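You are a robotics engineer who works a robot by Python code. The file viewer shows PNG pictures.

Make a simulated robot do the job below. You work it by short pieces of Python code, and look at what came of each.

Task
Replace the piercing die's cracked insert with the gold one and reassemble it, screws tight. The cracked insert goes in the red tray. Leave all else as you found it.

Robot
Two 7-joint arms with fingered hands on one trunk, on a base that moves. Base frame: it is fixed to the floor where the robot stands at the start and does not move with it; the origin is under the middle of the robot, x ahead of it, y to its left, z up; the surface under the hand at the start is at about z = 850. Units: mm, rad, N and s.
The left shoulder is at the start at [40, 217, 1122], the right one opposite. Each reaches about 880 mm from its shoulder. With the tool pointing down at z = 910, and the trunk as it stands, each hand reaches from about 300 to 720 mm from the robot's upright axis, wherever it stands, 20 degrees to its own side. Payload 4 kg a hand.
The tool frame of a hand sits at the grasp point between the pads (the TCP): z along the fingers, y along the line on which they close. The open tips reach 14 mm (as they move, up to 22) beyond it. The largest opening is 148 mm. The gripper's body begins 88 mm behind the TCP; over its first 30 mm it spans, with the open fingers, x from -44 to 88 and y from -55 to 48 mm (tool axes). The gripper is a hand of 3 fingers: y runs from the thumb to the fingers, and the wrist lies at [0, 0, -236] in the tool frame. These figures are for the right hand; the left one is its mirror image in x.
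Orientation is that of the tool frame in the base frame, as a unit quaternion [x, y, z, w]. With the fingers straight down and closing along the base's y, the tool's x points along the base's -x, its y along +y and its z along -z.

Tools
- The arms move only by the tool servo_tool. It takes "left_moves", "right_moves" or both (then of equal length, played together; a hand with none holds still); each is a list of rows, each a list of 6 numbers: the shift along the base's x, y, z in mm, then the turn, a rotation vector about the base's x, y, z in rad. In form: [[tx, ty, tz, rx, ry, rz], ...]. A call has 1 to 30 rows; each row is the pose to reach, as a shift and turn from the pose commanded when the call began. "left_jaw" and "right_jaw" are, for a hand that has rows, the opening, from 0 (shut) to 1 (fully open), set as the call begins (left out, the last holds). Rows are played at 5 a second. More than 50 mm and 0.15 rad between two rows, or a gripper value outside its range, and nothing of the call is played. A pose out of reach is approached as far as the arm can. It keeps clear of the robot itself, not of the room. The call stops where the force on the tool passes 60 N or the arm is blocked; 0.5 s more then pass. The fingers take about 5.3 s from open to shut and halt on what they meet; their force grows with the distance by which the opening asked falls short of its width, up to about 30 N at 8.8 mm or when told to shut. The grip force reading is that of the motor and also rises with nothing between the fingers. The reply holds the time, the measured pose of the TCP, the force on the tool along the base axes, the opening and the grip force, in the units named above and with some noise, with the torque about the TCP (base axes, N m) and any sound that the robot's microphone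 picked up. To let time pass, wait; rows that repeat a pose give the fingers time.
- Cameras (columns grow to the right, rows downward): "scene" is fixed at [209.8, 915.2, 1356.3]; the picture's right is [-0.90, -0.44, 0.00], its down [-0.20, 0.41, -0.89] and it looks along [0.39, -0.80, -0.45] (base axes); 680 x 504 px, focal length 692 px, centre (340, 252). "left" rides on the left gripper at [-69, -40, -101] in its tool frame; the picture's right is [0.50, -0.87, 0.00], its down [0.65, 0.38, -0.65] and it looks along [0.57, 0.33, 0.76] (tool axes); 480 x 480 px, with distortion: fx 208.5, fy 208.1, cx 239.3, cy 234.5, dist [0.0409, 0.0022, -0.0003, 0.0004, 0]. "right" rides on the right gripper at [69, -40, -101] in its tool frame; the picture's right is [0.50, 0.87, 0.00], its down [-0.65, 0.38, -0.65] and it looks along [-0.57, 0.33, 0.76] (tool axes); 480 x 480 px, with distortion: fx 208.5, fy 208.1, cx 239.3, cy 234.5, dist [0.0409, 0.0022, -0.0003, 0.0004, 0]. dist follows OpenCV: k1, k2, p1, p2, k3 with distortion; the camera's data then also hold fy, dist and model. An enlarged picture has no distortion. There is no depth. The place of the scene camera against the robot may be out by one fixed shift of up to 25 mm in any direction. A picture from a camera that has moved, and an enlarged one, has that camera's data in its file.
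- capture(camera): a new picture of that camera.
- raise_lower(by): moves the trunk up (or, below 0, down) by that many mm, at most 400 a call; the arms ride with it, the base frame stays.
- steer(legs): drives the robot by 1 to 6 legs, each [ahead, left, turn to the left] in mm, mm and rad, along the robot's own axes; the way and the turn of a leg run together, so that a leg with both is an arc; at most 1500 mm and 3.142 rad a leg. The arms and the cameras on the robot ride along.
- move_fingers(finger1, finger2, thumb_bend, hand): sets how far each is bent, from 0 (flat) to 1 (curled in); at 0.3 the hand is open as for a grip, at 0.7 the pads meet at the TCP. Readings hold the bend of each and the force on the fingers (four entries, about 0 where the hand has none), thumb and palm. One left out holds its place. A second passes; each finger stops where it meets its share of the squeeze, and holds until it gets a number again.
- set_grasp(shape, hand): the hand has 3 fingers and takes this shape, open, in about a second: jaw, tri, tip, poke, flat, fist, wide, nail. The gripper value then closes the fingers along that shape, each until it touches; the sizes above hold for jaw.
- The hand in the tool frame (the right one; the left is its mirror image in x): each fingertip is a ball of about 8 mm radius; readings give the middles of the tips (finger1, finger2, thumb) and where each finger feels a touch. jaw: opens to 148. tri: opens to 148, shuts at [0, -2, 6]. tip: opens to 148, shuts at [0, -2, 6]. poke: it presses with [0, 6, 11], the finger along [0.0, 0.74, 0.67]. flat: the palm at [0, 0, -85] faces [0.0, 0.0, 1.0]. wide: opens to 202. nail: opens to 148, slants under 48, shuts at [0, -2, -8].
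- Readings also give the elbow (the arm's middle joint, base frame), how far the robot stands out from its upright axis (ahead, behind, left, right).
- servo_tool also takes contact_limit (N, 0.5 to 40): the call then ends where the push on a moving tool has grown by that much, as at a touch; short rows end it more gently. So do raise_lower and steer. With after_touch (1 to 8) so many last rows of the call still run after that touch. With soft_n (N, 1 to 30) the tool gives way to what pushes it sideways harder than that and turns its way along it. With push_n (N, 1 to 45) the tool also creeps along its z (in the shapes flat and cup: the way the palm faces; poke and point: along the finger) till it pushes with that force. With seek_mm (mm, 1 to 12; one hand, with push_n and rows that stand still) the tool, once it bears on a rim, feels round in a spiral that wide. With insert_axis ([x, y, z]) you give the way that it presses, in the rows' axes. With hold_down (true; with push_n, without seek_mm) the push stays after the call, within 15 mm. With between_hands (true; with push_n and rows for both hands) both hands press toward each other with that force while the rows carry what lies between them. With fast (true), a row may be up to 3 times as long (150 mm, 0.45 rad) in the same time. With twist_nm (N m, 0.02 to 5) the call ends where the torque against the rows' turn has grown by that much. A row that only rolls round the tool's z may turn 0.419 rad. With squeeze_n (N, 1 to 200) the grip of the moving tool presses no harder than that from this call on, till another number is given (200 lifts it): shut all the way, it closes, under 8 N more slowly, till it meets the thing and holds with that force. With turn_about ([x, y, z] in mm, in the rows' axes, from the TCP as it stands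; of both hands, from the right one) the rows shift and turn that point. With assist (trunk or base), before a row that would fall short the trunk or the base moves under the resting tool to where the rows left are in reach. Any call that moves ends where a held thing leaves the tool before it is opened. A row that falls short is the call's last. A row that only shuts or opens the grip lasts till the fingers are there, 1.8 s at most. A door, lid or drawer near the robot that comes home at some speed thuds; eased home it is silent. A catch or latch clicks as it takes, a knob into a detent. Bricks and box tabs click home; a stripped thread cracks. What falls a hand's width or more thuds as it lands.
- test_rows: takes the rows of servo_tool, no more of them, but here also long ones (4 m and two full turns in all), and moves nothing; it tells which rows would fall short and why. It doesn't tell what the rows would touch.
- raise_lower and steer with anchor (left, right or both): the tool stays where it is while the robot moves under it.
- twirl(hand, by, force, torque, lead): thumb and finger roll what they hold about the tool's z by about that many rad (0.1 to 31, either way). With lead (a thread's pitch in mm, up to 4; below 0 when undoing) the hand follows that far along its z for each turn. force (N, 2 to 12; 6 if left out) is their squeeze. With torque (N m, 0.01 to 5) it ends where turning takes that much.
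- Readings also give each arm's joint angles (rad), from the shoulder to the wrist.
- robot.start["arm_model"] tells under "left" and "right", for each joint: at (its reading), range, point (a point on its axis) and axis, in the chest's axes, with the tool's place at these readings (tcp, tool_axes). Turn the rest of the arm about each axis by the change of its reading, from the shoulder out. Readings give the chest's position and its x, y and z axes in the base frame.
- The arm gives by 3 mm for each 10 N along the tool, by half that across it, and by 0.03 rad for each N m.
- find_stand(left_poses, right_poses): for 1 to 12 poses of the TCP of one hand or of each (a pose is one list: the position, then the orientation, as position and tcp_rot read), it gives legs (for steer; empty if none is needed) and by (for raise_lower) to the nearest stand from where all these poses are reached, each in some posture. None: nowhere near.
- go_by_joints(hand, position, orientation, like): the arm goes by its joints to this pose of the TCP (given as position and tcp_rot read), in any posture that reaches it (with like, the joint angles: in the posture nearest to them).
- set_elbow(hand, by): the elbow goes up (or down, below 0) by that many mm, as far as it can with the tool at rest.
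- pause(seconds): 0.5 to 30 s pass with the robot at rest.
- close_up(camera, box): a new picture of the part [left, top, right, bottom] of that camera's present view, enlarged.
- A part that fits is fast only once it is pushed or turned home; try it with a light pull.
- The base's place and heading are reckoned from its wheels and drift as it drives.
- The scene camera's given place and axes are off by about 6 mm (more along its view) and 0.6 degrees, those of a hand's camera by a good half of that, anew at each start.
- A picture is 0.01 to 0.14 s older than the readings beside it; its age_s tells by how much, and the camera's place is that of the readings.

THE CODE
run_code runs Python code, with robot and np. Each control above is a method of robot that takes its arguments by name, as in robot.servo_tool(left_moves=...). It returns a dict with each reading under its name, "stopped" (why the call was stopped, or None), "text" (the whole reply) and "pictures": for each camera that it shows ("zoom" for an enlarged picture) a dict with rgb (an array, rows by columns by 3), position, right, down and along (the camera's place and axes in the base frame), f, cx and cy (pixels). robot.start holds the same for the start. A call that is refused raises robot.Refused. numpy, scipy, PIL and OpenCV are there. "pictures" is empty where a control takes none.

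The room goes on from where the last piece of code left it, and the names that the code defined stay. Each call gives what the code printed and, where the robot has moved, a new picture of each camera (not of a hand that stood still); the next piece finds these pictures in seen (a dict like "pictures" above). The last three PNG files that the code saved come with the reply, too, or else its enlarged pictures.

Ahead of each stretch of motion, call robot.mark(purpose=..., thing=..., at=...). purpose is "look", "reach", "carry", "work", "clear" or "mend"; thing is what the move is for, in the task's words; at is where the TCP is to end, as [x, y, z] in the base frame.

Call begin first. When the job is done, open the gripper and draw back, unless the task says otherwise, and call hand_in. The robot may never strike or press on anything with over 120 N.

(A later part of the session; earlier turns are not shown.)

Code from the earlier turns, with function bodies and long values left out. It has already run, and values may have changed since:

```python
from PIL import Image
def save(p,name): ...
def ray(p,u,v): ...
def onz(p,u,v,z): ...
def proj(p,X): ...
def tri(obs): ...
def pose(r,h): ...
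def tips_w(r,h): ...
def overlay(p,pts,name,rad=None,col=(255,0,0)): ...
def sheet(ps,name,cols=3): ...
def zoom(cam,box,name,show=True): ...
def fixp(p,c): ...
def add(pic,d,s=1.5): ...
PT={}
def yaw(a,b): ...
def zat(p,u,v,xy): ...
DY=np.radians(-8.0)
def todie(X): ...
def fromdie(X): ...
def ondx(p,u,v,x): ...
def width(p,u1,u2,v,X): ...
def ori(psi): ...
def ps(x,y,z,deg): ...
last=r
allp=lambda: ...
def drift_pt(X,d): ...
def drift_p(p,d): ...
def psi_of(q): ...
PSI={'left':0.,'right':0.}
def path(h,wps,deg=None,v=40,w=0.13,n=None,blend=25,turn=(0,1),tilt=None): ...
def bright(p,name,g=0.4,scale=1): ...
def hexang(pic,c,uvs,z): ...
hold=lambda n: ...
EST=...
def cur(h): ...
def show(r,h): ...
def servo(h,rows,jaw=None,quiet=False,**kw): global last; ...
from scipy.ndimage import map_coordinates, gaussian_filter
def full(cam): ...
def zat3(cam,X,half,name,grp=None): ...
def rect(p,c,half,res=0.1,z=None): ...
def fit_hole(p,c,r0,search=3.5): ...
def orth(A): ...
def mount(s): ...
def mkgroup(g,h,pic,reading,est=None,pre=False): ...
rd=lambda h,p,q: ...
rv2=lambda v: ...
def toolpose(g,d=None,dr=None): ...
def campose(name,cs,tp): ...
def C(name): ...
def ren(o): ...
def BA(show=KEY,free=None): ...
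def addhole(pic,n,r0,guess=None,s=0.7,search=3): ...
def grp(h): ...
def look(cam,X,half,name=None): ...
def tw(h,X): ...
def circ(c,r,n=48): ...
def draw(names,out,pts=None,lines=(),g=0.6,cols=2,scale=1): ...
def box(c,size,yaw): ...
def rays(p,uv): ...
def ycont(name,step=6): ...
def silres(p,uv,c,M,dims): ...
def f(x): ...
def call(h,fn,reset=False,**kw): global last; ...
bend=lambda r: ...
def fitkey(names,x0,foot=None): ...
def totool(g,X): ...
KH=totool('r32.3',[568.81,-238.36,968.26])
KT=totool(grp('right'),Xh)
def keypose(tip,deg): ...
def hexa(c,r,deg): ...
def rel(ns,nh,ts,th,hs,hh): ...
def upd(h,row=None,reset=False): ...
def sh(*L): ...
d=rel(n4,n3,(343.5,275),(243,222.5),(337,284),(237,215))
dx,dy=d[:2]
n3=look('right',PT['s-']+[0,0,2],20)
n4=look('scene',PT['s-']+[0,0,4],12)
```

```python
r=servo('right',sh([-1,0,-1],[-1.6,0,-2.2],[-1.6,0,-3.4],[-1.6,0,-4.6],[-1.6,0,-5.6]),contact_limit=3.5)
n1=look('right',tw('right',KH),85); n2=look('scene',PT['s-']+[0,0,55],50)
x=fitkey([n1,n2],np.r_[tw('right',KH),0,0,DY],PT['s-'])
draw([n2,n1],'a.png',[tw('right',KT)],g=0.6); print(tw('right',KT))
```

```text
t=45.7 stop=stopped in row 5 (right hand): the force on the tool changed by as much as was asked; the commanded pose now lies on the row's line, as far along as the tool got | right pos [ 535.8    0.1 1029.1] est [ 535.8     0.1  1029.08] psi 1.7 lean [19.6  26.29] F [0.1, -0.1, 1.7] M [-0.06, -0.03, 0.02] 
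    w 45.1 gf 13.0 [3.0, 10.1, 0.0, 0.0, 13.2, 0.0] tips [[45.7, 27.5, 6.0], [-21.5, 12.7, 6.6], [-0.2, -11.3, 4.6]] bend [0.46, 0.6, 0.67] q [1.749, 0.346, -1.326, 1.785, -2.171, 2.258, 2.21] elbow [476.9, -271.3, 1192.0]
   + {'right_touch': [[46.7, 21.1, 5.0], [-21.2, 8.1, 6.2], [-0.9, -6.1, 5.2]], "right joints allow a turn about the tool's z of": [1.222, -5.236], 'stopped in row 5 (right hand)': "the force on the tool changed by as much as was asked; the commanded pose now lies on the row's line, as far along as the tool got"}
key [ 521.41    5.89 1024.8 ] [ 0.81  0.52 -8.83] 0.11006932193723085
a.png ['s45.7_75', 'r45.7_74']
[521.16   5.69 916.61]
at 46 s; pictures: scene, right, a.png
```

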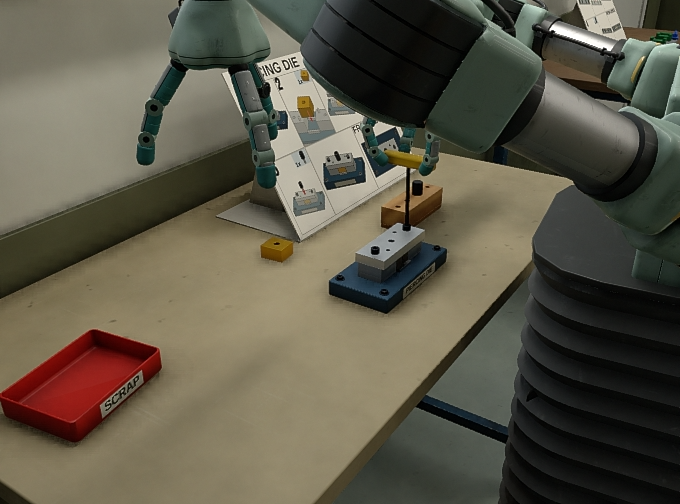

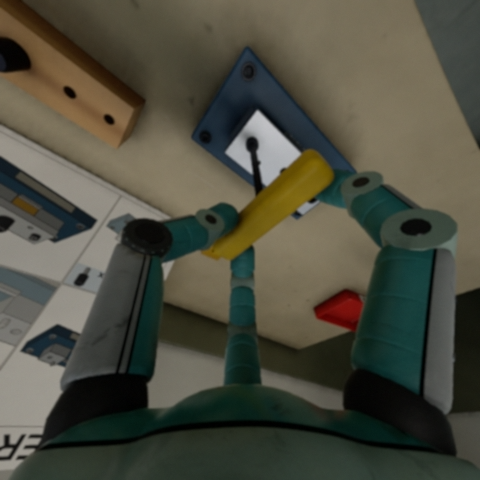

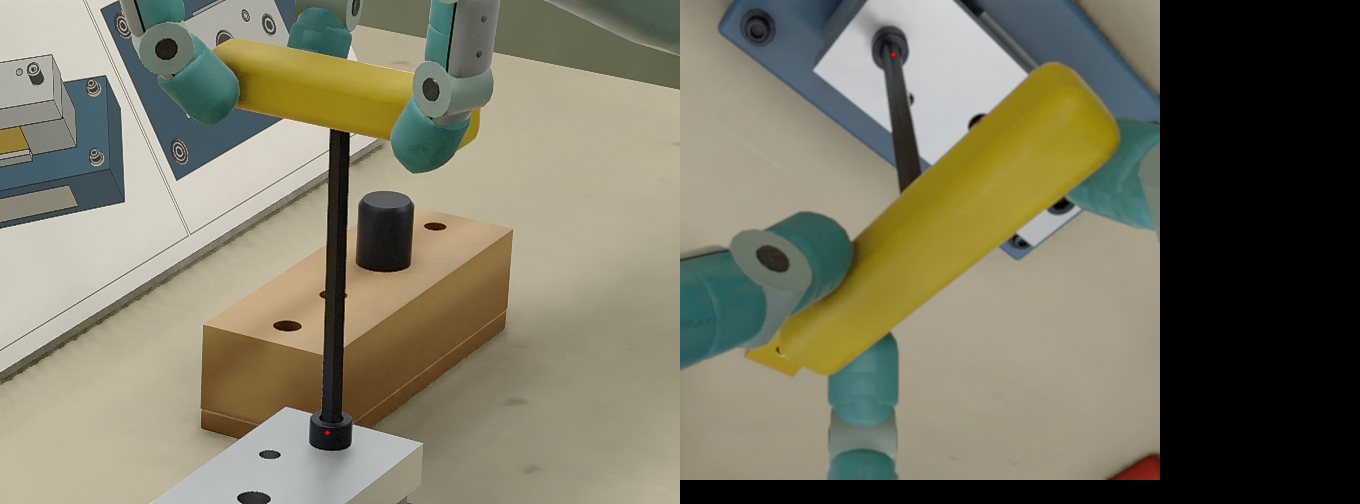

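```python
def arc(h,c,ang,step=0.1,dz=0,shift=(0,0)):
    p=EST[h][0]; n=int(np.ceil(abs(ang)/step-1e-6)); o=p-np.array([c[0],c[1],p[2]])
    return [list(rv2([0,0,ang*k/n])@o-o+np.array([shift[0],shift[1],dz])*k/n)+[0,0,ang*k/n] for k in range(1,n+1)]
def axis(): p,q,_=EST['right']; return p+q.apply(KH)
def turn(ang,**kw):
    a={k:kw.pop(k) for k in ['step','dz','shift'] if k in kw}
    rows=arc('right',axis(),ang,**a); r=servo('right',rows,**kw); PSI['right']+=ang if not r['stopped'] else ang/2; cur('right'); return r
r=turn(0.3,step=0.075,shift=(-.5,-2.5),twist_nm=0.9)
n1=look('right',tw('right',KH),85); n2=look('scene',PT['s-']+[0,0,55],50)
x=fitkey([n1,n2],np.r_[tw('right',KH),0,0,DY+.1],PT['s-'])
draw([n2,n1],'a.png',None,g=0.6)
```

```text
t=47.1 stop=None | right pos [ 537.     2.3 1028.7] est [ 536.59    2.32 1028.87] psi 18.5 lean [12.25 24.28] F [0.6, -0.6, 0.9] M [-0.05, 0.04, 0.0] 
    w 47.0 gf 6.1 [1.5, 4.2, 0.0, 0.0, 5.8, 0.0] tips [[47.5, 27.8, 7.3], [-22.3, 14.9, 5.9], [0.0, -10.7, 10.2]] bend [0.44, 0.6, 0.7] q [1.777, 0.347, -1.365, 1.773, -2.114, 2.206, 1.932] elbow [473.4, -272.1, 1198.7]
   + {'right_touch': [[48.7, 21.7, 5.9], [-19.9, 8.9, 6.0], [-0.8, -5.4, 9.4]], "right joints allow a turn about the tool's z of": [1.396, -5.061]}
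key [ 520.57    3.34 1024.99] [2.89 0.31 9.01] 0.12018667982588216
a.png ['s47.1_77', 'r47.1_76']
at 47 s; pictures: scene, right, a.png
```

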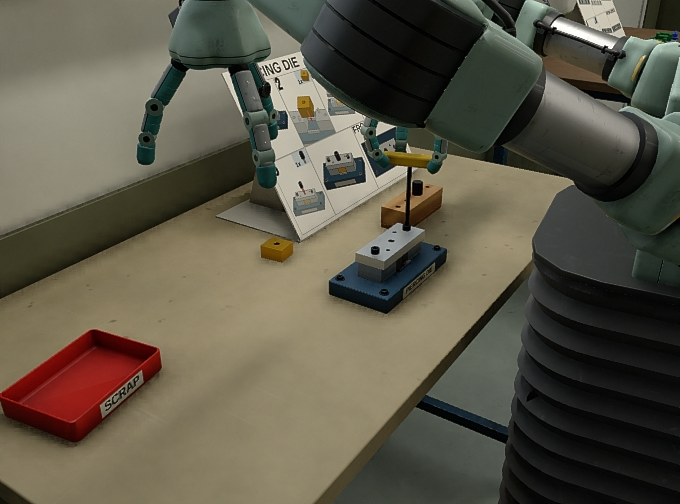

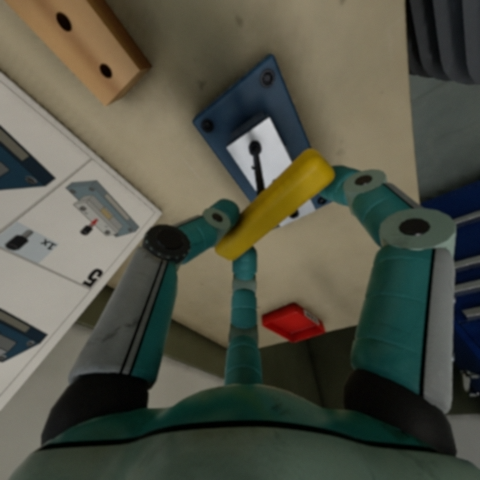

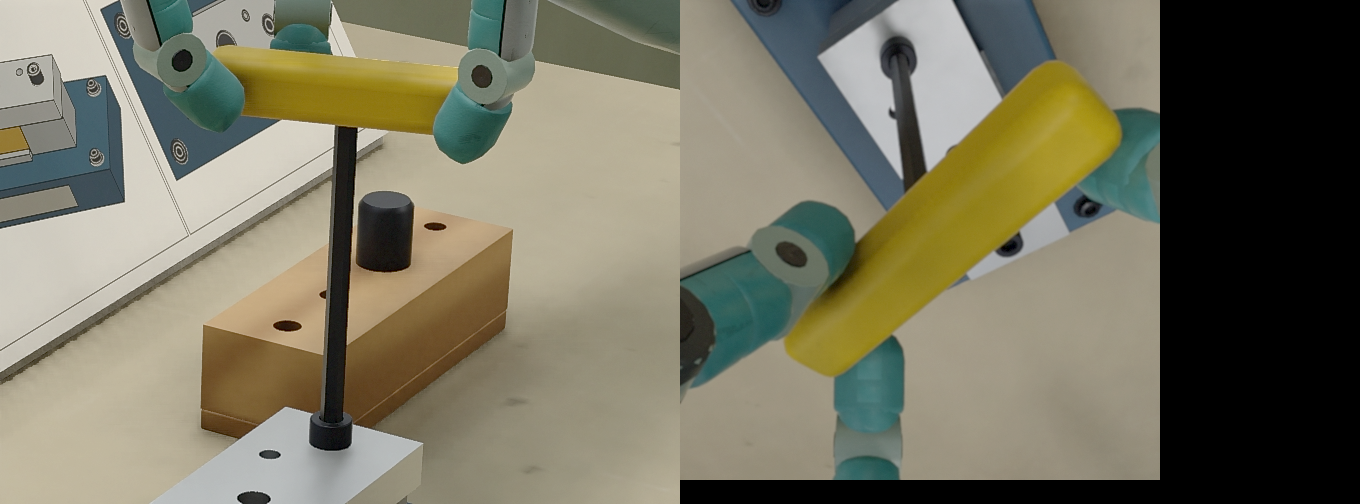

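```python
print(last['text'])
n3=look('right',PT['s-']+[0,0,0],14); n4=look('scene',PT['s-']+[0,0,0],8)
draw([n4,n3],'a.png',None,g=0.4)
ims=[rect(C(n),c,9,0.04) for n,c in [('r_s2',PT['s-']),('r43.9_72',PT['s-']),(n3,PT['s-'])]]
Image.fromarray(((np.hstack(ims)/255.)**.4*255).astype(np.uint8)).save('b.png')
```

```text
time: 47.1
left_position: [591.2, 357.3, 1138.5]
left_tcp_rot: [0.002, 1.0, 0.0, -0.001]
left_force: [1.0, 0.2, -0.7]
left_moment: [-0.01, -0.03, 0.0]
left_gripper_width: 147.8
left_finger_force: 0.1
left_shape: jaw
left_bend: [0.3, 0.3, 0.3]
left_finger forces: [0.1, 0.1, 0.0, 0.1, 0.0, 0.1]
left_fingertips: [[-71.1, 41.0, 6.3], [70.9, 41.3, 5.4], [-0.2, -81.9, 5.8]]
left_joint angles: [2.246, 0.768, -1.854, 1.414, -1.988, 2.325, -1.792]
left_elbow: [357.0, 491.7, 1293.4]
right_position: [537.0, 2.3, 1028.7]
right_tcp_rot: [-0.161, 0.987, 0.011, 0.008]
right_force: [0.6, -0.6, 0.9]
right_moment: [-0.05, 0.04, 0.0]
right_gripper_width: 47.0
right_finger_force: 6.1
right_shape: fingers
right_bend: [0.44, 0.6, 0.7]
right_finger forces: [1.5, 4.2, 0.0, 0.0, 5.8, 0.0]
right_fingertips: [[47.5, 27.8, 7.3], [-22.3, 14.9, 5.9], [0.0, -10.7, 10.2]]
right_touch: [[48.7, 21.7, 5.9], [-19.9, 8.9, 6.0], [-0.8, -5.4, 9.4]]
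right_joint angles: [1.777, 0.347, -1.365, 1.773, -2.114, 2.206, 1.932]
right_elbow: [473.4, -272.1, 1198.7]
right joints allow a turn about the tool's z of: [1.396, -5.061]
trunk travel left (down, up): [-291.0, 215.0]
robot x, y, heading: [88.9, 46.7, -0.006]
stands out: [595.0, 276.0, 526.0, 375.0]
chest position: [94.5, 45.1, 1119.9]
chest axes: [[1.0, -0.0038, -0.0045], [0.0038, 1.0, -0.001], [0.0045, 0.001, 1.0]]
a.png ['s47.1_79', 'r47.1_78']
at 47 s; pictures: a.png, b.png
```

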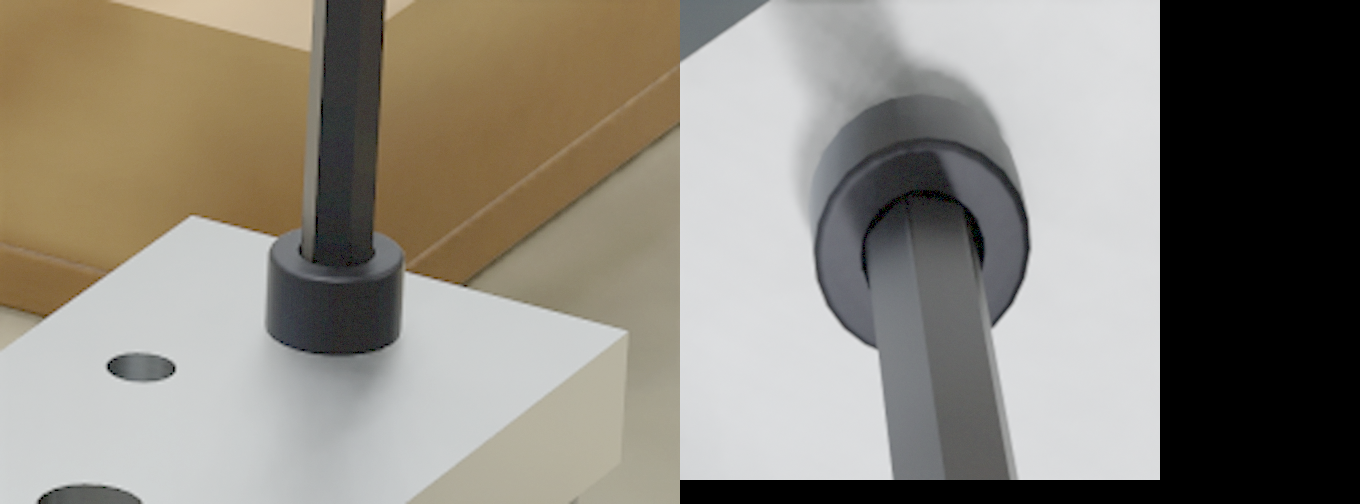

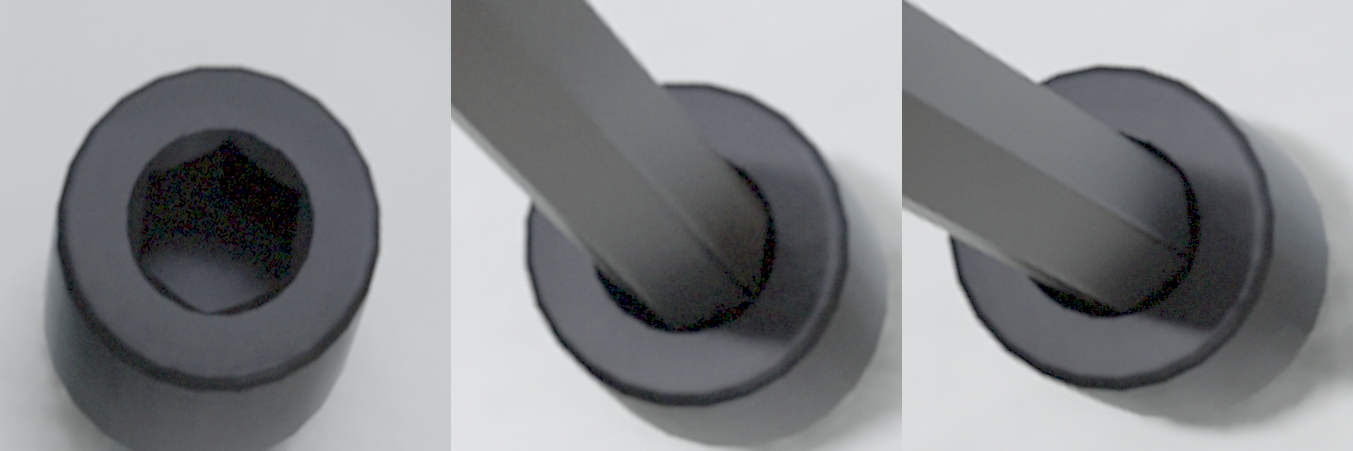

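```python
robot.mark(purpose='mend',thing='hex key',at=list(EST['right'][0]))
r=call('right','move_fingers',hand='right',thumb_bend=bend(14))
r=call('right','move_fingers',hand='right',finger1=bend(52),finger2=bend(22),thumb_bend=0.698)
print(r['right_force'])
n1=look('right',tw('right',KH),85); n2=look('scene',PT['s-']+[0,0,55],50)
x=fitkey([n1,n2],np.r_[tw('right',KH),0,0,DY+.3],PT['s-'])
draw([n2,n1],'a.png',None,g=0.6)
```

```text
t=48.6 stop=None | right pos [ 536.7    2.7 1028.5] est [ 536.63    2.45 1028.74] psi 18.6 lean [ 9.92 25.94] F [-0.27, -0.05, -0.09] M [0.02, -0.01, -0.01] 
    w 47.7 gf 1.8 [0.5, 1.0, 0.0, 0.0, 1.4, 0.0] tips [[46.5, 27.0, 5.1], [-21.2, 12.3, 5.9], [0.2, -14.8, 6.6]] bend [0.45, 0.61, 0.67] q [1.775, 0.347, -1.365, 1.777, -2.114, 2.206, 1.936] elbow [473.4, -272.1, 1198.7]
   + {'right_touch': [[47.6, 20.2, 5.8], [-19.0, 7.8, 6.6], [-1.3, -8.2, 6.3]]}
t=49.6 stop=None | right pos [ 537.2    2.4 1031.1] est [ 537.09    2.41 1030.63] psi 18.6 lean [15.84 26.91] F [0.56, -0.09, 1.98] M [0.0, -0.07, -0.05] 
    w 41.9 gf 15.0 [4.3, 11.2, 0.1, 0.1, 15.4, 0.0] tips [[43.5, 26.0, 4.6], [-19.7, 14.8, 8.0], [-0.6, -9.6, 8.2]] bend [0.47, 0.6, 0.7] q [1.778, 0.347, -1.363, 1.777, -2.115, 2.206, 1.936] elbow [473.4, -272.1, 1198.7]
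   + {'right_touch': [[44.5, 19.8, 5.4], [-19.6, 10.4, 8.0], [-0.7, -5.4, 8.2]]}
[1.6, 0.4, 2.5]
key [ 521.18    3.59 1024.89] [2.76 0.64 9.21] 0.11610304211145639
a.png ['s49.6_81', 'r49.6_80']
at 50 s; pictures: scene, right, a.png
```

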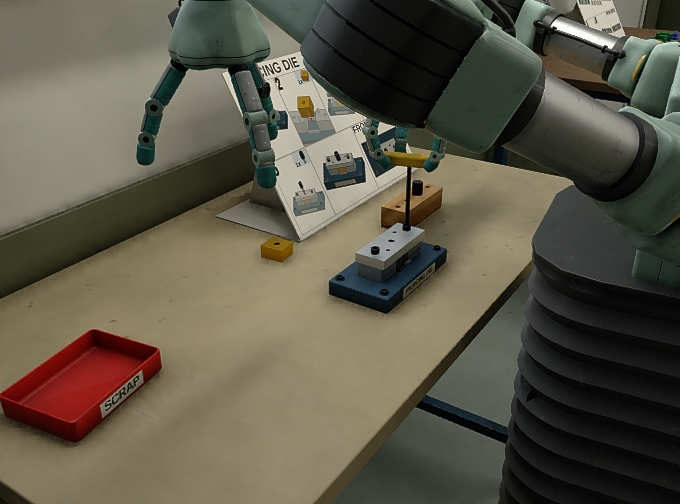

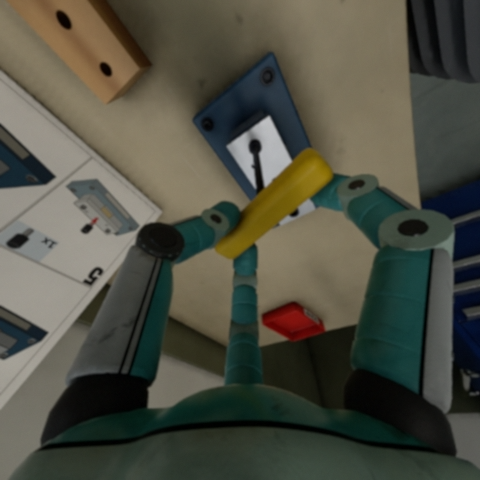

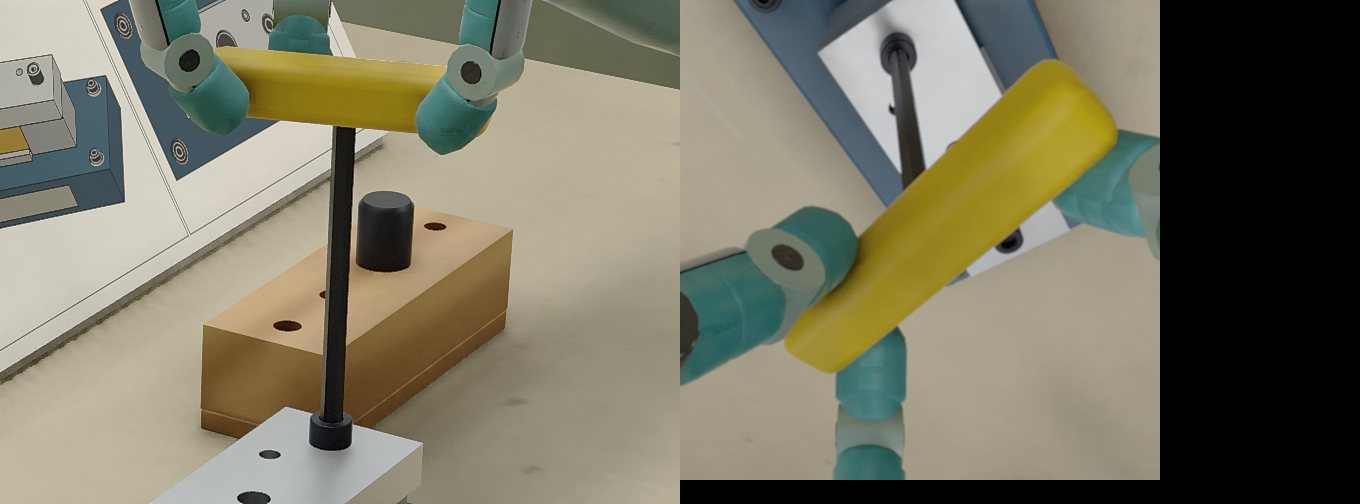

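```python
def facet(n,c):
    p=C(n); c,d,e=fit_hole(p,c,6.45,1.2); g=gaussian_filter(np.asarray(p['rgb']).astype(float).mean(2),0.7)
    th=np.radians(np.arange(0,360,1.)); rr=np.arange(d/2-.35,d/2+.35,.01); E=[]
    for t in th:
        uv=proj(p,c+np.outer(rr,[np.cos(t),np.sin(t),0])); I=gaussian_filter(map_coordinates(g,[uv[:,1],uv[:,0]],order=3,mode='nearest'),4); gr=np.gradient(I); E.append((rr[gr.argmax()],gr.max()))
    E=np.array(E); ok=(E[:,1]>.6*np.percentile(E[:,1],85))&(abs(E[:,0]-d/2)<.15); r=(E[:,0]-d/2)*ok; r=(r-gaussian_filter(r,9,mode='wrap'))*ok
    out=[]
    for k in [16,18,20,24,32]:
        z=(r*np.exp(1j*k*th)).sum()/ok.sum(); out.append((k,round(abs(z)*1000),round(np.degrees(np.angle(z))%360/k,1)))
    return c,d,int(ok.sum()),[tuple(map(float,o)) for o in out]
for n in ['r_s2','r43.9_72','r47.1_78']: print(n,facet(n,PT['s-']))
robot.mark(purpose='work',thing='screws',at=list(EST['right'][0]+[-8,12,0]))
r=turn(0.16,step=0.04,twist_nm=0.9)
n3=look('right',PT['s-'],16); print(facet(n3,PT['s-']))
n1=look('right',tw('right',KH),85); n2=look('scene',PT['s-']+[0,0,55],50)
x=fitkey([n1,n2],np.r_[tw('right',KH),0,0,DY+.4],PT['s-'])
draw([n2,n1],'a.png',None,g=0.6)
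```

```text
r_s2 (array([520.58,   4.04, 920.67]), np.float64(13.08), 216, [(16.0, 2.0, 17.4), (18.0, 1.0, 1.4), (20.0, 2.0, 6.1), (24.0, 8.0, 6.6), (32.0, 3.0, 3.3)])
r43.9_72 (array([519.94,   3.32, 920.67]), np.float64(13.05), 148, [(16.0, 6.0, 11.9), (18.0, 4.0, 8.2), (20.0, 3.0, 4.8), (24.0, 7.0, 7.2), (32.0, 1.0, 3.6)])
r47.1_78 (array([520.63,   4.39, 920.67]), np.float64(13.07), 151, [(16.0, 4.0, 3.9), (18.0, 1.0, 4.5), (20.0, 1.0, 6.3), (24.0, 11.0, 3.6), (32.0, 2.0, 7.2)])
t=50.9 stop=None | right pos [ 536.9    3.7 1030.9] est [ 536.92    4.36 1030.76] psi 27.7 lean [16.57 32.92] F [0.7, 0.2, 3.2] M [0.05, -0.06, -0.02] 
    w 41.9 gf 15.8 [4.5, 11.2, 0.0, 0.1, 15.5, 0.1] tips [[43.5, 26.0, 4.6], [-19.7, 14.8, 8.0], [-0.6, -9.6, 8.2]] bend [0.47, 0.6, 0.7] q [1.789, 0.347, -1.379, 1.778, -2.091, 2.176, 1.798] elbow [473.2, -271.1, 1205.0]
   + {'right_touch': [[43.6, 20.2, 5.0], [-19.1, 10.2, 7.8], [-0.6, -5.7, 7.8]], "right joints allow a turn about the tool's z of": [1.571, -4.887]}
(array([520.54,   3.94, 920.67]), np.float64(13.07), 151, [(16.0, 5.0, 10.9), (18.0, 1.0, 1.7), (20.0, 3.0, 13.7), (24.0, 7.0, 12.5), (32.0, 2.0, 6.5)])
key [ 520.68    3.32 1024.9 ] [ 2.45  0.42 18.21] 0.12395188700985349
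a.png ['s50.9_84', 'r50.9_83']
at 51 s; pictures: scene, right, a.png
```

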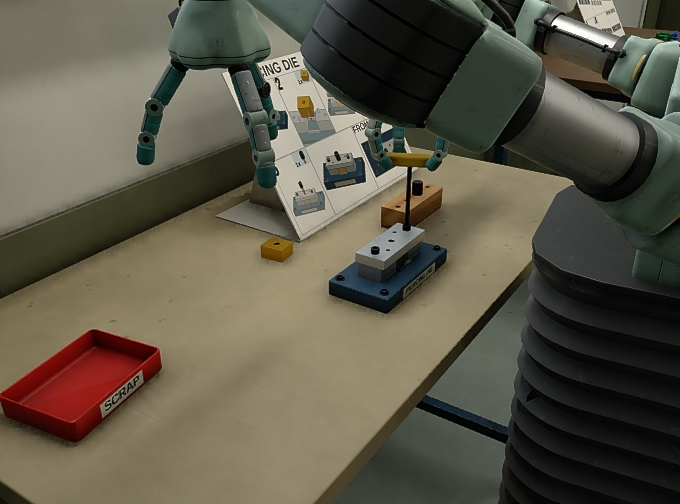

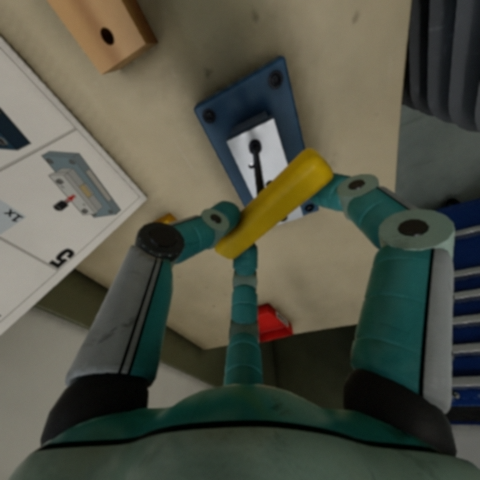

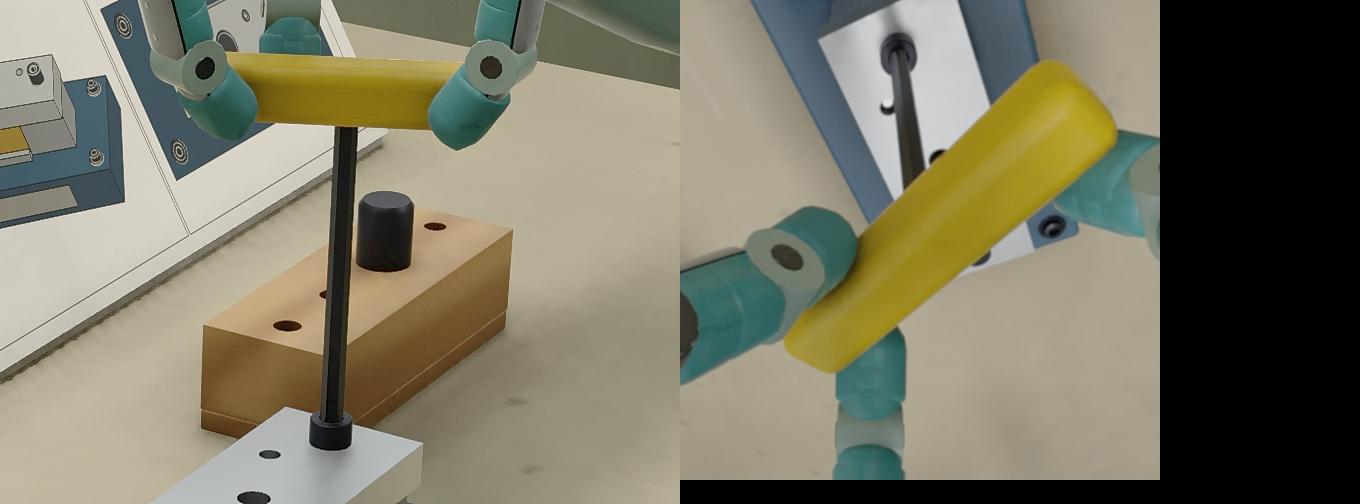

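```python
g=grp('right'); KH=totool(g,x[:3]); KT=totool(g,PT['s-']+[0,0,-3.8]); print(KH,KT)
r=turn(np.radians(34),step=0.12,dz=0.2,twist_nm=0.9)
p0=EST['right'][0].copy(); d=PT['s+']-PT['s-']; d[1]-=0.8
robot.mark(purpose='carry',thing='hex key',at=list(p0+d+[0,0,6]))
r=servo('right',sh([0,0,2],[0,0,5],[0,0,9]),contact_limit=8)
r=servo('right',sh(*[d*u+[0,0,z] for u,z in [(.08,3),(.3,5),(.6,5),(.85,3),(.97,0),(1,-2.5),(1,-2.5)]]))
n3=look('right',PT['s+']+[0,0,2],20); n4=look('scene',PT['s+']+[0,0,4],12)
draw([n4,n3],'a.png',[tw('right',KT)],g=0.45); print(tw('right',KT))
```

```text
[15.01  6.66  5.27] [ 17.88   4.78 113.26]
t=52.5 stop=None | right pos [ 530.9   13.2 1031.2] est [ 531.44   13.22 1031.15] psi 62.1 lean [-5.21 31.9 ] F [1.1, 1.8, 3.3] M [0.04, -0.08, 0.02] 
    w 41.7 gf 16.1 [4.2, 11.3, 0.0, 0.0, 15.9, 0.0] tips [[43.5, 26.0, 4.6], [-19.7, 14.8, 8.0], [-0.6, -9.6, 8.2]] bend [0.47, 0.6, 0.7] q [1.836, 0.328, -1.443, 1.759, -1.99, 2.093, 1.239] elbow [467.1, -263.8, 1217.7]
   + {'right_touch': [[44.2, 19.7, 4.9], [-18.8, 9.8, 7.0], [-0.4, -5.1, 7.8]], "right joints allow a turn about the tool's z of": [2.269, -4.189]}
t=53.6 stop=None | right pos [ 532.3   13.9 1038.3] est [ 531.84   13.54 1039.29] psi 62.0 lean [-5.85 29.15] F [0.3, 0.2, -0.7] M [-0.02, 0.04, -0.03] 
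    w 41.4 gf 15.5 [4.1, 11.3, 0.0, 0.0, 15.3, 0.0] tips [[43.5, 26.0, 4.6], [-19.7, 14.8, 8.0], [0.9, -10.8, 8.6]] bend [0.47, 0.6, 0.7] q [1.852, 0.325, -1.443, 1.745, -1.981, 2.105, 1.23] elbow [470.5, -261.0, 1223.4]
   + {'right_touch': [[44.0, 20.5, 5.6], [-19.2, 9.4, 8.1], [-1.7, -6.7, 8.3]], "right joints allow a turn about the tool's z of": [2.269, -4.189]}
t=55.2 stop=None | right pos [ 544.6  107.5 1037.1] est [ 544.67  106.87 1037.  ] psi 61.8 lean [-7.52 28.12] F [-0.6, -0.1, 0.4] M [-0.03, -0.01, -0.04] 
    w 41.4 gf 15.2 [4.0, 11.3, 0.0, 0.0, 15.3, 0.1] tips [[43.5, 26.0, 4.6], [-19.7, 14.8, 8.0], [0.9, -10.8, 8.6]] bend [0.47, 0.6, 0.7] q [1.859, 0.07, -1.466, 1.489, -1.99, 2.077, 1.239] elbow [480.1, -168.6, 1227.3]
   + {'right_touch': [[43.7, 20.2, 5.3], [-19.1, 10.3, 8.0], [-1.9, -6.3, 7.8]], "right joints allow a turn about the tool's z of": [2.269, -4.189]}
a.png ['s55.2_86', 'r55.2_85']
[531.39  96.84 923.55]
at 55 s; pictures: scene, right, a.png
```

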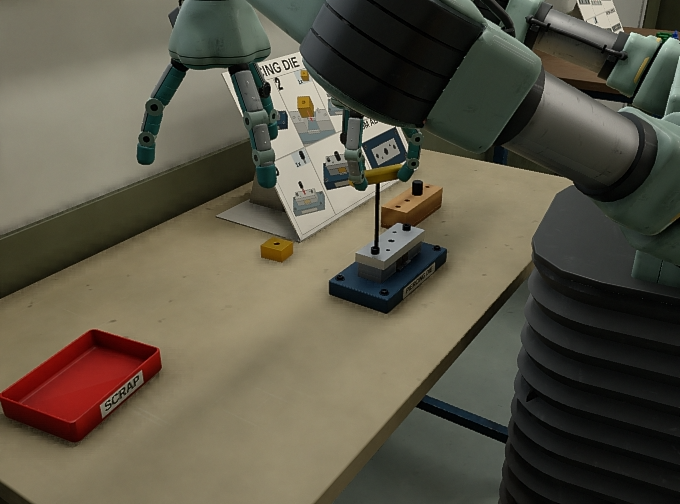

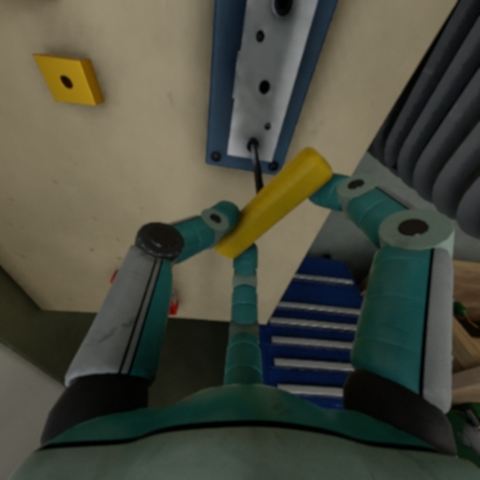

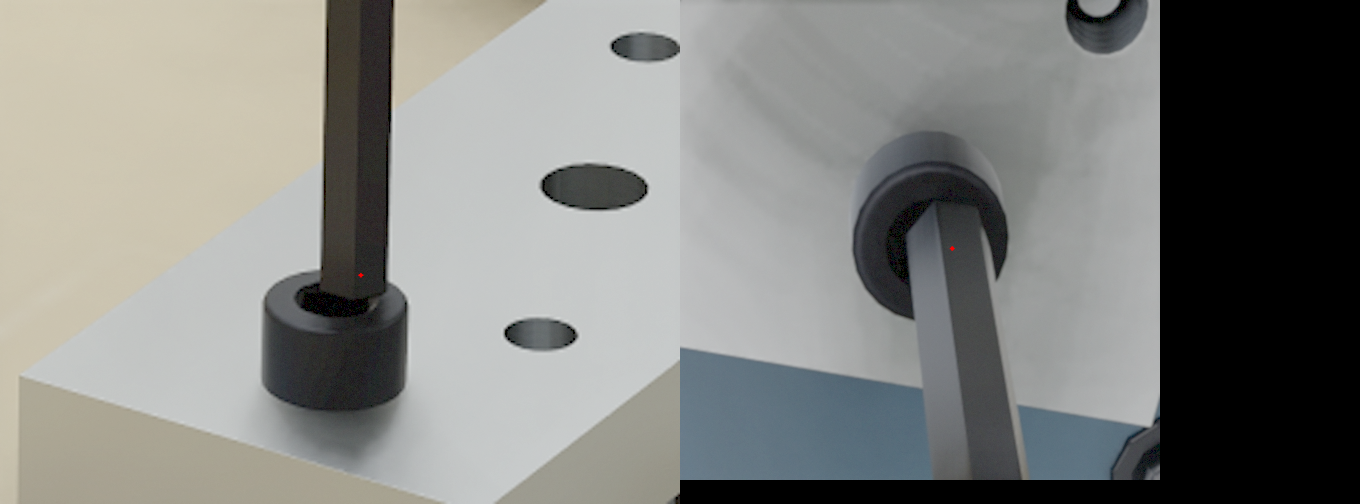

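```python
add(n3,{'s+':(250.5,242)},2); add(n4,{'s+':(335.5,299),'d+':(540.5,334),'ph':(594.5,186.5),'d-':(645.5,47)},1.5)
d=rel(n4,n3,(353,287),(270,242),(335.5,299),(250.5,242))
ng=look('right',PT['g'],45); addhole(ng,'g',5,s=1); n5=look('right',PT['ph'],62)
for h,rr in [('ph',5),('d+',3.3),('d-',3.3)]: addhole(n5,h,rr)
dx,dy=d[:2]
robot.mark(purpose='work',thing='screws',at=list(EST['right'][0]+[dx,dy,-6]))
r=servo('right',sh([dx,dy,0],[dx,dy,-.3],[dx,dy,-1],[dx,dy,-1.8],[dx,dy,-2.6],[dx,dy,-3.2],[dx,dy,-3.2]))
n3=look('right',PT['s+']+[0,0,2],20); n4=look('scene',PT['s+']+[0,0,4],12)
draw([n4,n3],'a.png',[tw('right',KT)],g=0.45); print(tw('right',KT))
```

```text
tip [531.72  96.92 922.26] [0.3, 0.3] hole [533.21  97.42 920.96] [0.3, 0.3] hole-tip [ 1.48  0.5  -1.3 ]
r55.2_87 g [718.88  61.75 872.27] 10.6 0.06
r55.2_88 ph [526.49  50.82 912.89] 9.92 0.02
r55.2_88 d+ [519.61  81.09 912.88] 6.61 0.05
r55.2_88 d- [533.44  20.48 912.88] 6.56 0.02
t=56.7 stop=None | right pos [ 547.   107.4 1035.2] est [ 546.51  107.38 1034.38] psi 62.0 lean [-5.85 29.15] F [0.4, 0.9, 4.1] M [0.02, 0.01, 0.0] 
    w 41.1 gf 15.8 [4.2, 11.7, 0.0, 0.0, 15.9, 0.0] tips [[43.5, 26.0, 4.6], [-19.7, 14.8, 8.0], [0.0, -9.6, 7.7]] bend [0.47, 0.6, 0.7] q [1.855, 0.072, -1.468, 1.485, -1.991, 2.072, 1.234] elbow [479.1, -170.1, 1225.0]
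   + {'right_touch': [[43.9, 20.0, 4.8], [-18.6, 10.1, 6.9], [-1.6, -6.6, 7.8]], "right joints allow a turn about the tool's z of": [2.269, -4.189]}
a.png ['s56.7_90', 'r56.7_89']
[533.68  97.03 920.81]
at 57 s; pictures: scene, a.png
```

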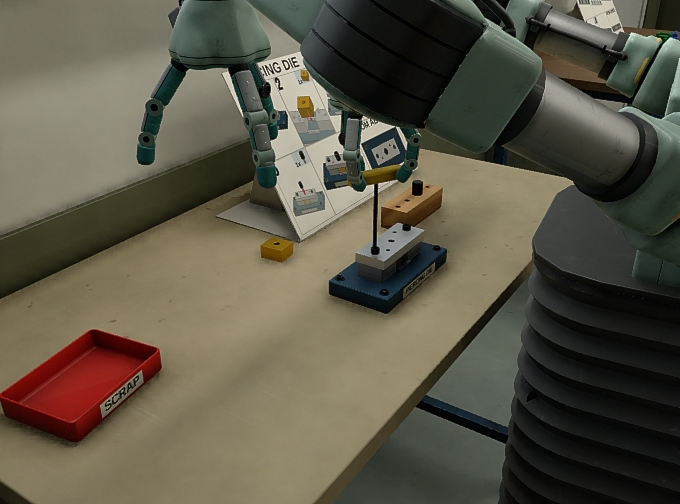

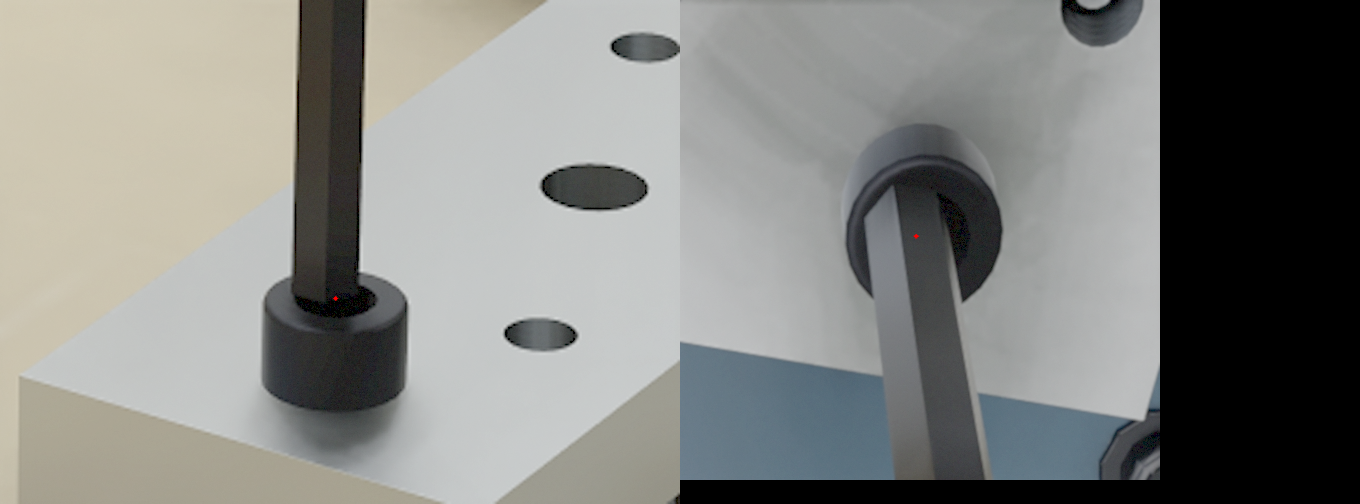

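```python
d=rel(n4,n3,(325,294),(229,225),(335.5,299),(244,235))
u=d[:2]/np.linalg.norm(d[:2])
r=servo('right',sh([*(u*.7),.5],[*(u*1.4),.6],[*(u*2.1),.6],[*(u*2.1),.6]))
n3=look('right',PT['s+']+[0,0,2],20); n4=look('scene',PT['s+']+[0,0,4],12)
draw([n4,n3],'a.png',[tw('right',KT)],g=0.45); print(tw('right',KT))
```

```text
tip [534.6   96.35 920.67] [0.3, 0.3] hole [533.29  97.07 920.79] [0.3, 0.3] hole-tip [-1.31  0.72  0.11]
t=57.6 stop=None | right pos [ 546.7  107.7 1035.1] est [ 545.31  108.17 1035.02] psi 61.8 lean [-6.84 30.86] F [-0.1, 0.6, 5.7] M [-0.01, 0.0, 0.01] 
    w 41.0 gf 16.4 [4.3, 12.0, 0.0, 0.0, 16.2, 0.0] tips [[43.5, 26.0, 4.6], [-19.7, 14.8, 8.0], [0.0, -9.6, 7.7]] bend [0.47, 0.6, 0.7] q [1.855, 0.072, -1.468, 1.485, -1.991, 2.072, 1.236] elbow [479.1, -170.1, 1225.0]
   + {'right_touch': [[44.4, 19.9, 5.4], [-19.2, 10.5, 7.4], [-1.0, -5.6, 8.3]], "right joints allow a turn about the tool's z of": [2.269, -4.189]}
a.png ['s57.6_92', 'r57.6_91']
[532.71  97.78 921.22]
at 58 s; pictures: scene, a.png
```

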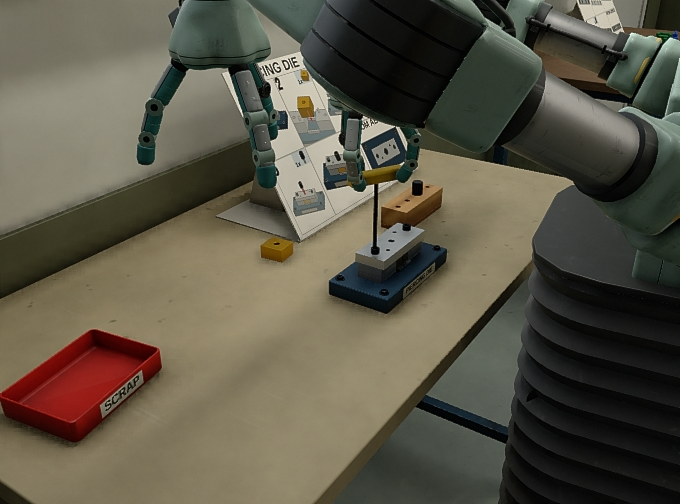

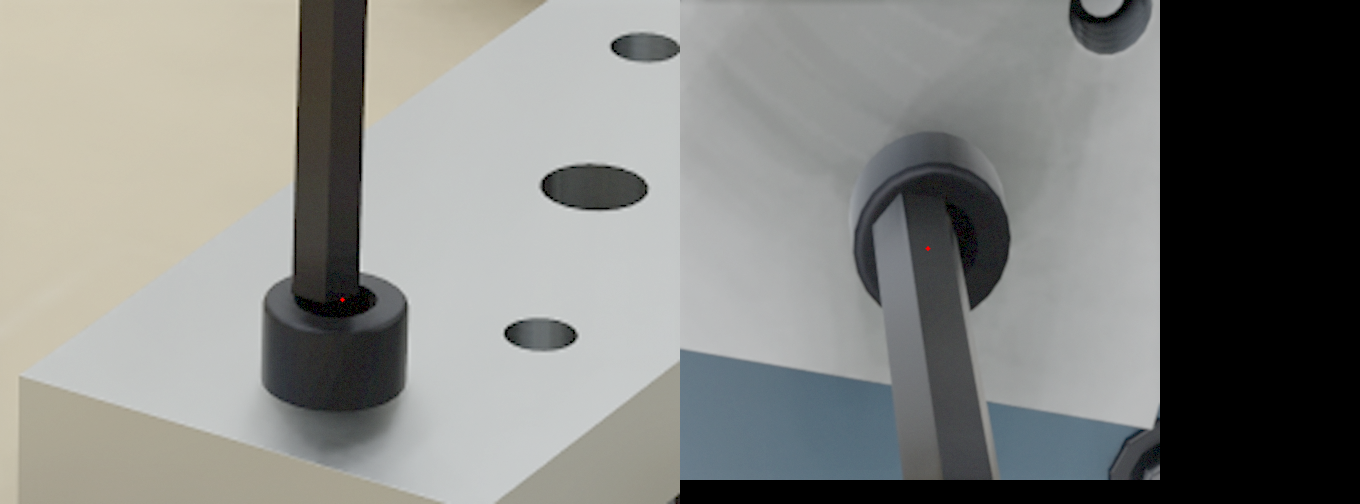

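```python
dx,dy=.45,-.25
r=servo('right',sh([dx,dy,2.6],[dx,dy,2.6],[dx,dy,1.6],[dx,dy,.8],[dx,dy,0],[dx,dy,-.6],[dx,dy,-.6]))
n3=look('right',PT['s+']+[0,0,2],20); n4=look('scene',PT['s+']+[0,0,4],12)
draw([n4,n3],'a.png',[tw('right',KT)],g=0.45); print(tw('right',KT))
```

```text
t=59.1 stop=None | right pos [ 546.3  107.2 1034.5] est [ 545.9   107.73 1034.44] psi 61.9 lean [-5.83 29.17] F [-0.2, 0.3, -1.0] M [0.02, 0.01, 0.03] 
    w 41.1 gf 15.6 [4.0, 11.3, 0.0, 0.0, 15.5, 0.0] tips [[43.5, 26.0, 4.6], [-19.7, 14.8, 8.0], [-0.3, -11.1, 7.6]] bend [0.47, 0.6, 0.7] q [1.852, 0.07, -1.47, 1.491, -1.991, 2.07, 1.241] elbow [480.7, -172.7, 1224.7]
   + {'right_touch': [[44.3, 19.6, 5.0], [-18.9, 10.3, 8.2], [-0.4, -5.7, 7.6]], "right joints allow a turn about the tool's z of": [2.269, -4.189]}
a.png ['s59.1_94', 'r59.1_93']
[532.61  97.36 919.87]
at 59 s; pictures: scene, a.png
```

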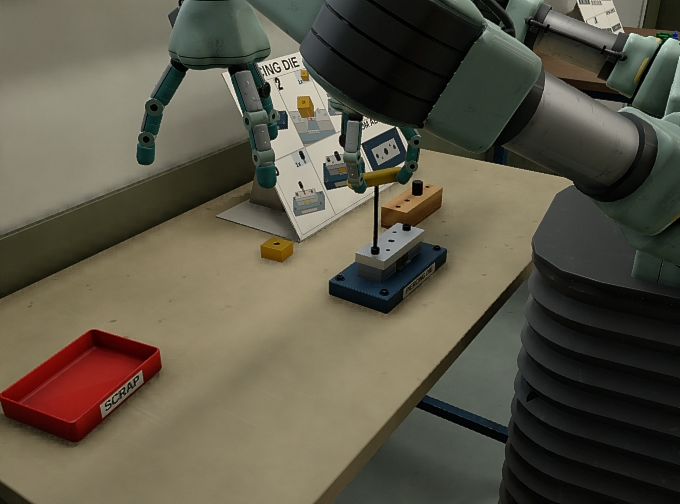

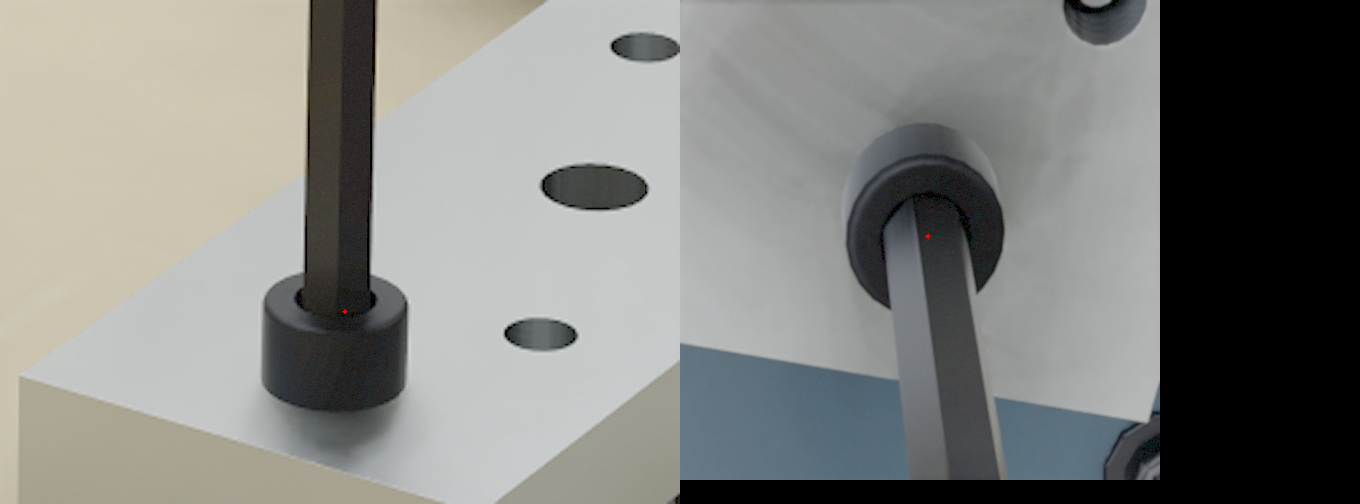

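```python
r=servo('right',sh([0,0,-1.5],[0,0,-3]),quiet=True); print(r['right_force'])
pk=0
for i,a in enumerate([0.13]+[0.04]*9):
    r=turn(a,step=0.065,twist_nm=0.9,quiet=True); m=r['right_moment'][2]
    print('%.1f'%np.degrees(psi_of(pose(r,'right')[1])),r['right_moment'],r['right_force'],r['right_finger forces'],r['right_fingertips'],r['stopped'],[k for k in r if 'sound' in k])
    pk=max(pk,-m)
    if r['stopped'] or (pk>0.12 and -m<pk*.4) or -m>0.8: break
show(r,'right')
n3=look('right',PT['s+'],16); print(facet('r59.1_93',PT['s+']),facet(n3,PT['s+']))
n1=look('right',tw('right',KH),85); n2=look('scene',PT['s+']+[0,0,55],55)
draw([n2,n1],'a.png',None,g=0.6)
```

```text
[-0.2, -0.5, 0.7]
69.0 [0.04, 0.0, -0.03] [0.5, 1.1, 3.8] [4.5, 11.3, 0.0, 0.0, 15.5, 0.1] [[43.5, 26.0, 4.6], [-19.7, 14.8, 8.0], [0.1, -10.3, 8.3]] None []
71.4 [0.02, 0.01, -0.05] [0.1, -0.1, 0.8] [4.5, 11.3, 0.0, 0.1, 15.5, 0.0] [[43.5, 26.0, 4.6], [-19.7, 14.8, 8.0], [0.1, -10.3, 8.3]] None []
73.6 [0.01, 0.0, 0.02] [0.7, -0.1, 2.0] [4.5, 11.3, 0.1, 0.1, 15.4, 0.0] [[43.5, 26.0, 4.6], [-19.7, 14.8, 8.0], [0.1, -10.3, 8.3]] None []
75.9 [0.08, -0.02, 0.0] [0.4, 0.8, 2.9] [4.4, 11.5, 0.1, 0.0, 15.6, 0.1] [[43.5, 26.0, 4.6], [-19.7, 14.8, 8.0], [0.1, -10.3, 8.3]] None []
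78.4 [0.07, 0.02, -0.03] [-0.4, 1.2, 0.8] [4.4, 11.4, 0.0, 0.0, 15.7, 0.2] [[43.5, 26.0, 4.6], [-19.7, 14.8, 8.0], [0.1, -10.3, 8.3]] None []
80.6 [0.05, 0.01, -0.02] [-0.3, 1.0, 0.7] [4.3, 11.5, 0.0, 0.1, 15.6, 0.1] [[43.5, 26.0, 4.6], [-19.7, 14.8, 8.0], [0.1, -10.3, 8.3]] None []
82.7 [0.05, 0.01, 0.0] [0.0, 1.0, 0.7] [4.4, 11.4, 0.0, 0.0, 15.5, 0.1] [[43.5, 26.0, 4.6], [-19.7, 14.8, 8.0], [0.1, -10.3, 8.3]] None []
85.2 [0.01, 0.02, 0.01] [0.3, 1.5, 3.9] [4.3, 11.5, 0.1, 0.0, 15.7, 0.0] [[43.5, 26.0, 4.6], [-19.7, 14.8, 8.0], [0.1, -10.3, 8.3]] None []
87.5 [0.03, 0.0, -0.07] [-0.5, 1.1, 2.1] [4.3, 11.5, 0.1, 0.0, 15.6, 0.0] [[43.5, 26.0, 4.6], [-19.7, 14.8, 8.0], [0.1, -10.3, 8.3]] None []
89.7 [0.1, -0.02, 0.0] [-0.5, 1.1, -0.4] [4.3, 11.4, 0.1, 0.0, 15.5, 0.1] [[43.5, 26.0, 4.6], [-19.7, 14.8, 8.0], [0.1, -10.3, 8.3]] None []
t=66.3 stop=None | right pos [ 540.8  112.  1029.9] est [ 540.41  112.11 1030.68] psi 89.7 lean [-28.21  25.53] F [-0.5, 1.1, -0.4] M [0.1, -0.02, 0.0] 
    w 41.1 gf 15.5 [4.3, 11.4, 0.1, 0.0, 15.5, 0.1] tips [[43.5, 26.0, 4.6], [-19.7, 14.8, 8.0], [0.1, -10.3, 8.3]] bend [0.47, 0.6, 0.7] q [1.868, 0.061, -1.497, 1.484, -1.939, 2.04, 0.771] elbow [476.6, -167.5, 1230.0]
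   + {'right_touch': [[43.8, 20.2, 5.0], [-18.6, 9.9, 8.4], [-0.6, -6.4, 7.8]], "right joints allow a turn about the tool's z of": [2.618, -3.665]}
(array([532.91,  97.13, 920.69]), np.float64(13.07), 190, [(16.0, 1.0, 17.6), (18.0, 2.0, 14.7), (20.0, 1.0, 9.9), (24.0, 10.0, 7.3), (32.0, 1.0, 1.7)]) (array([532.98,  97.43, 920.69]), np.float64(13.02), 198, [(16.0, 2.0, 20.1), (18.0, 3.0, 0.4), (20.0, 2.0, 3.2), (24.0, 10.0, 1.0), (32.0, 1.0, 9.5)])
a.png ['s66.3_97', 'r66.3_96']
at 66 s; pictures: scene, right, a.png
```

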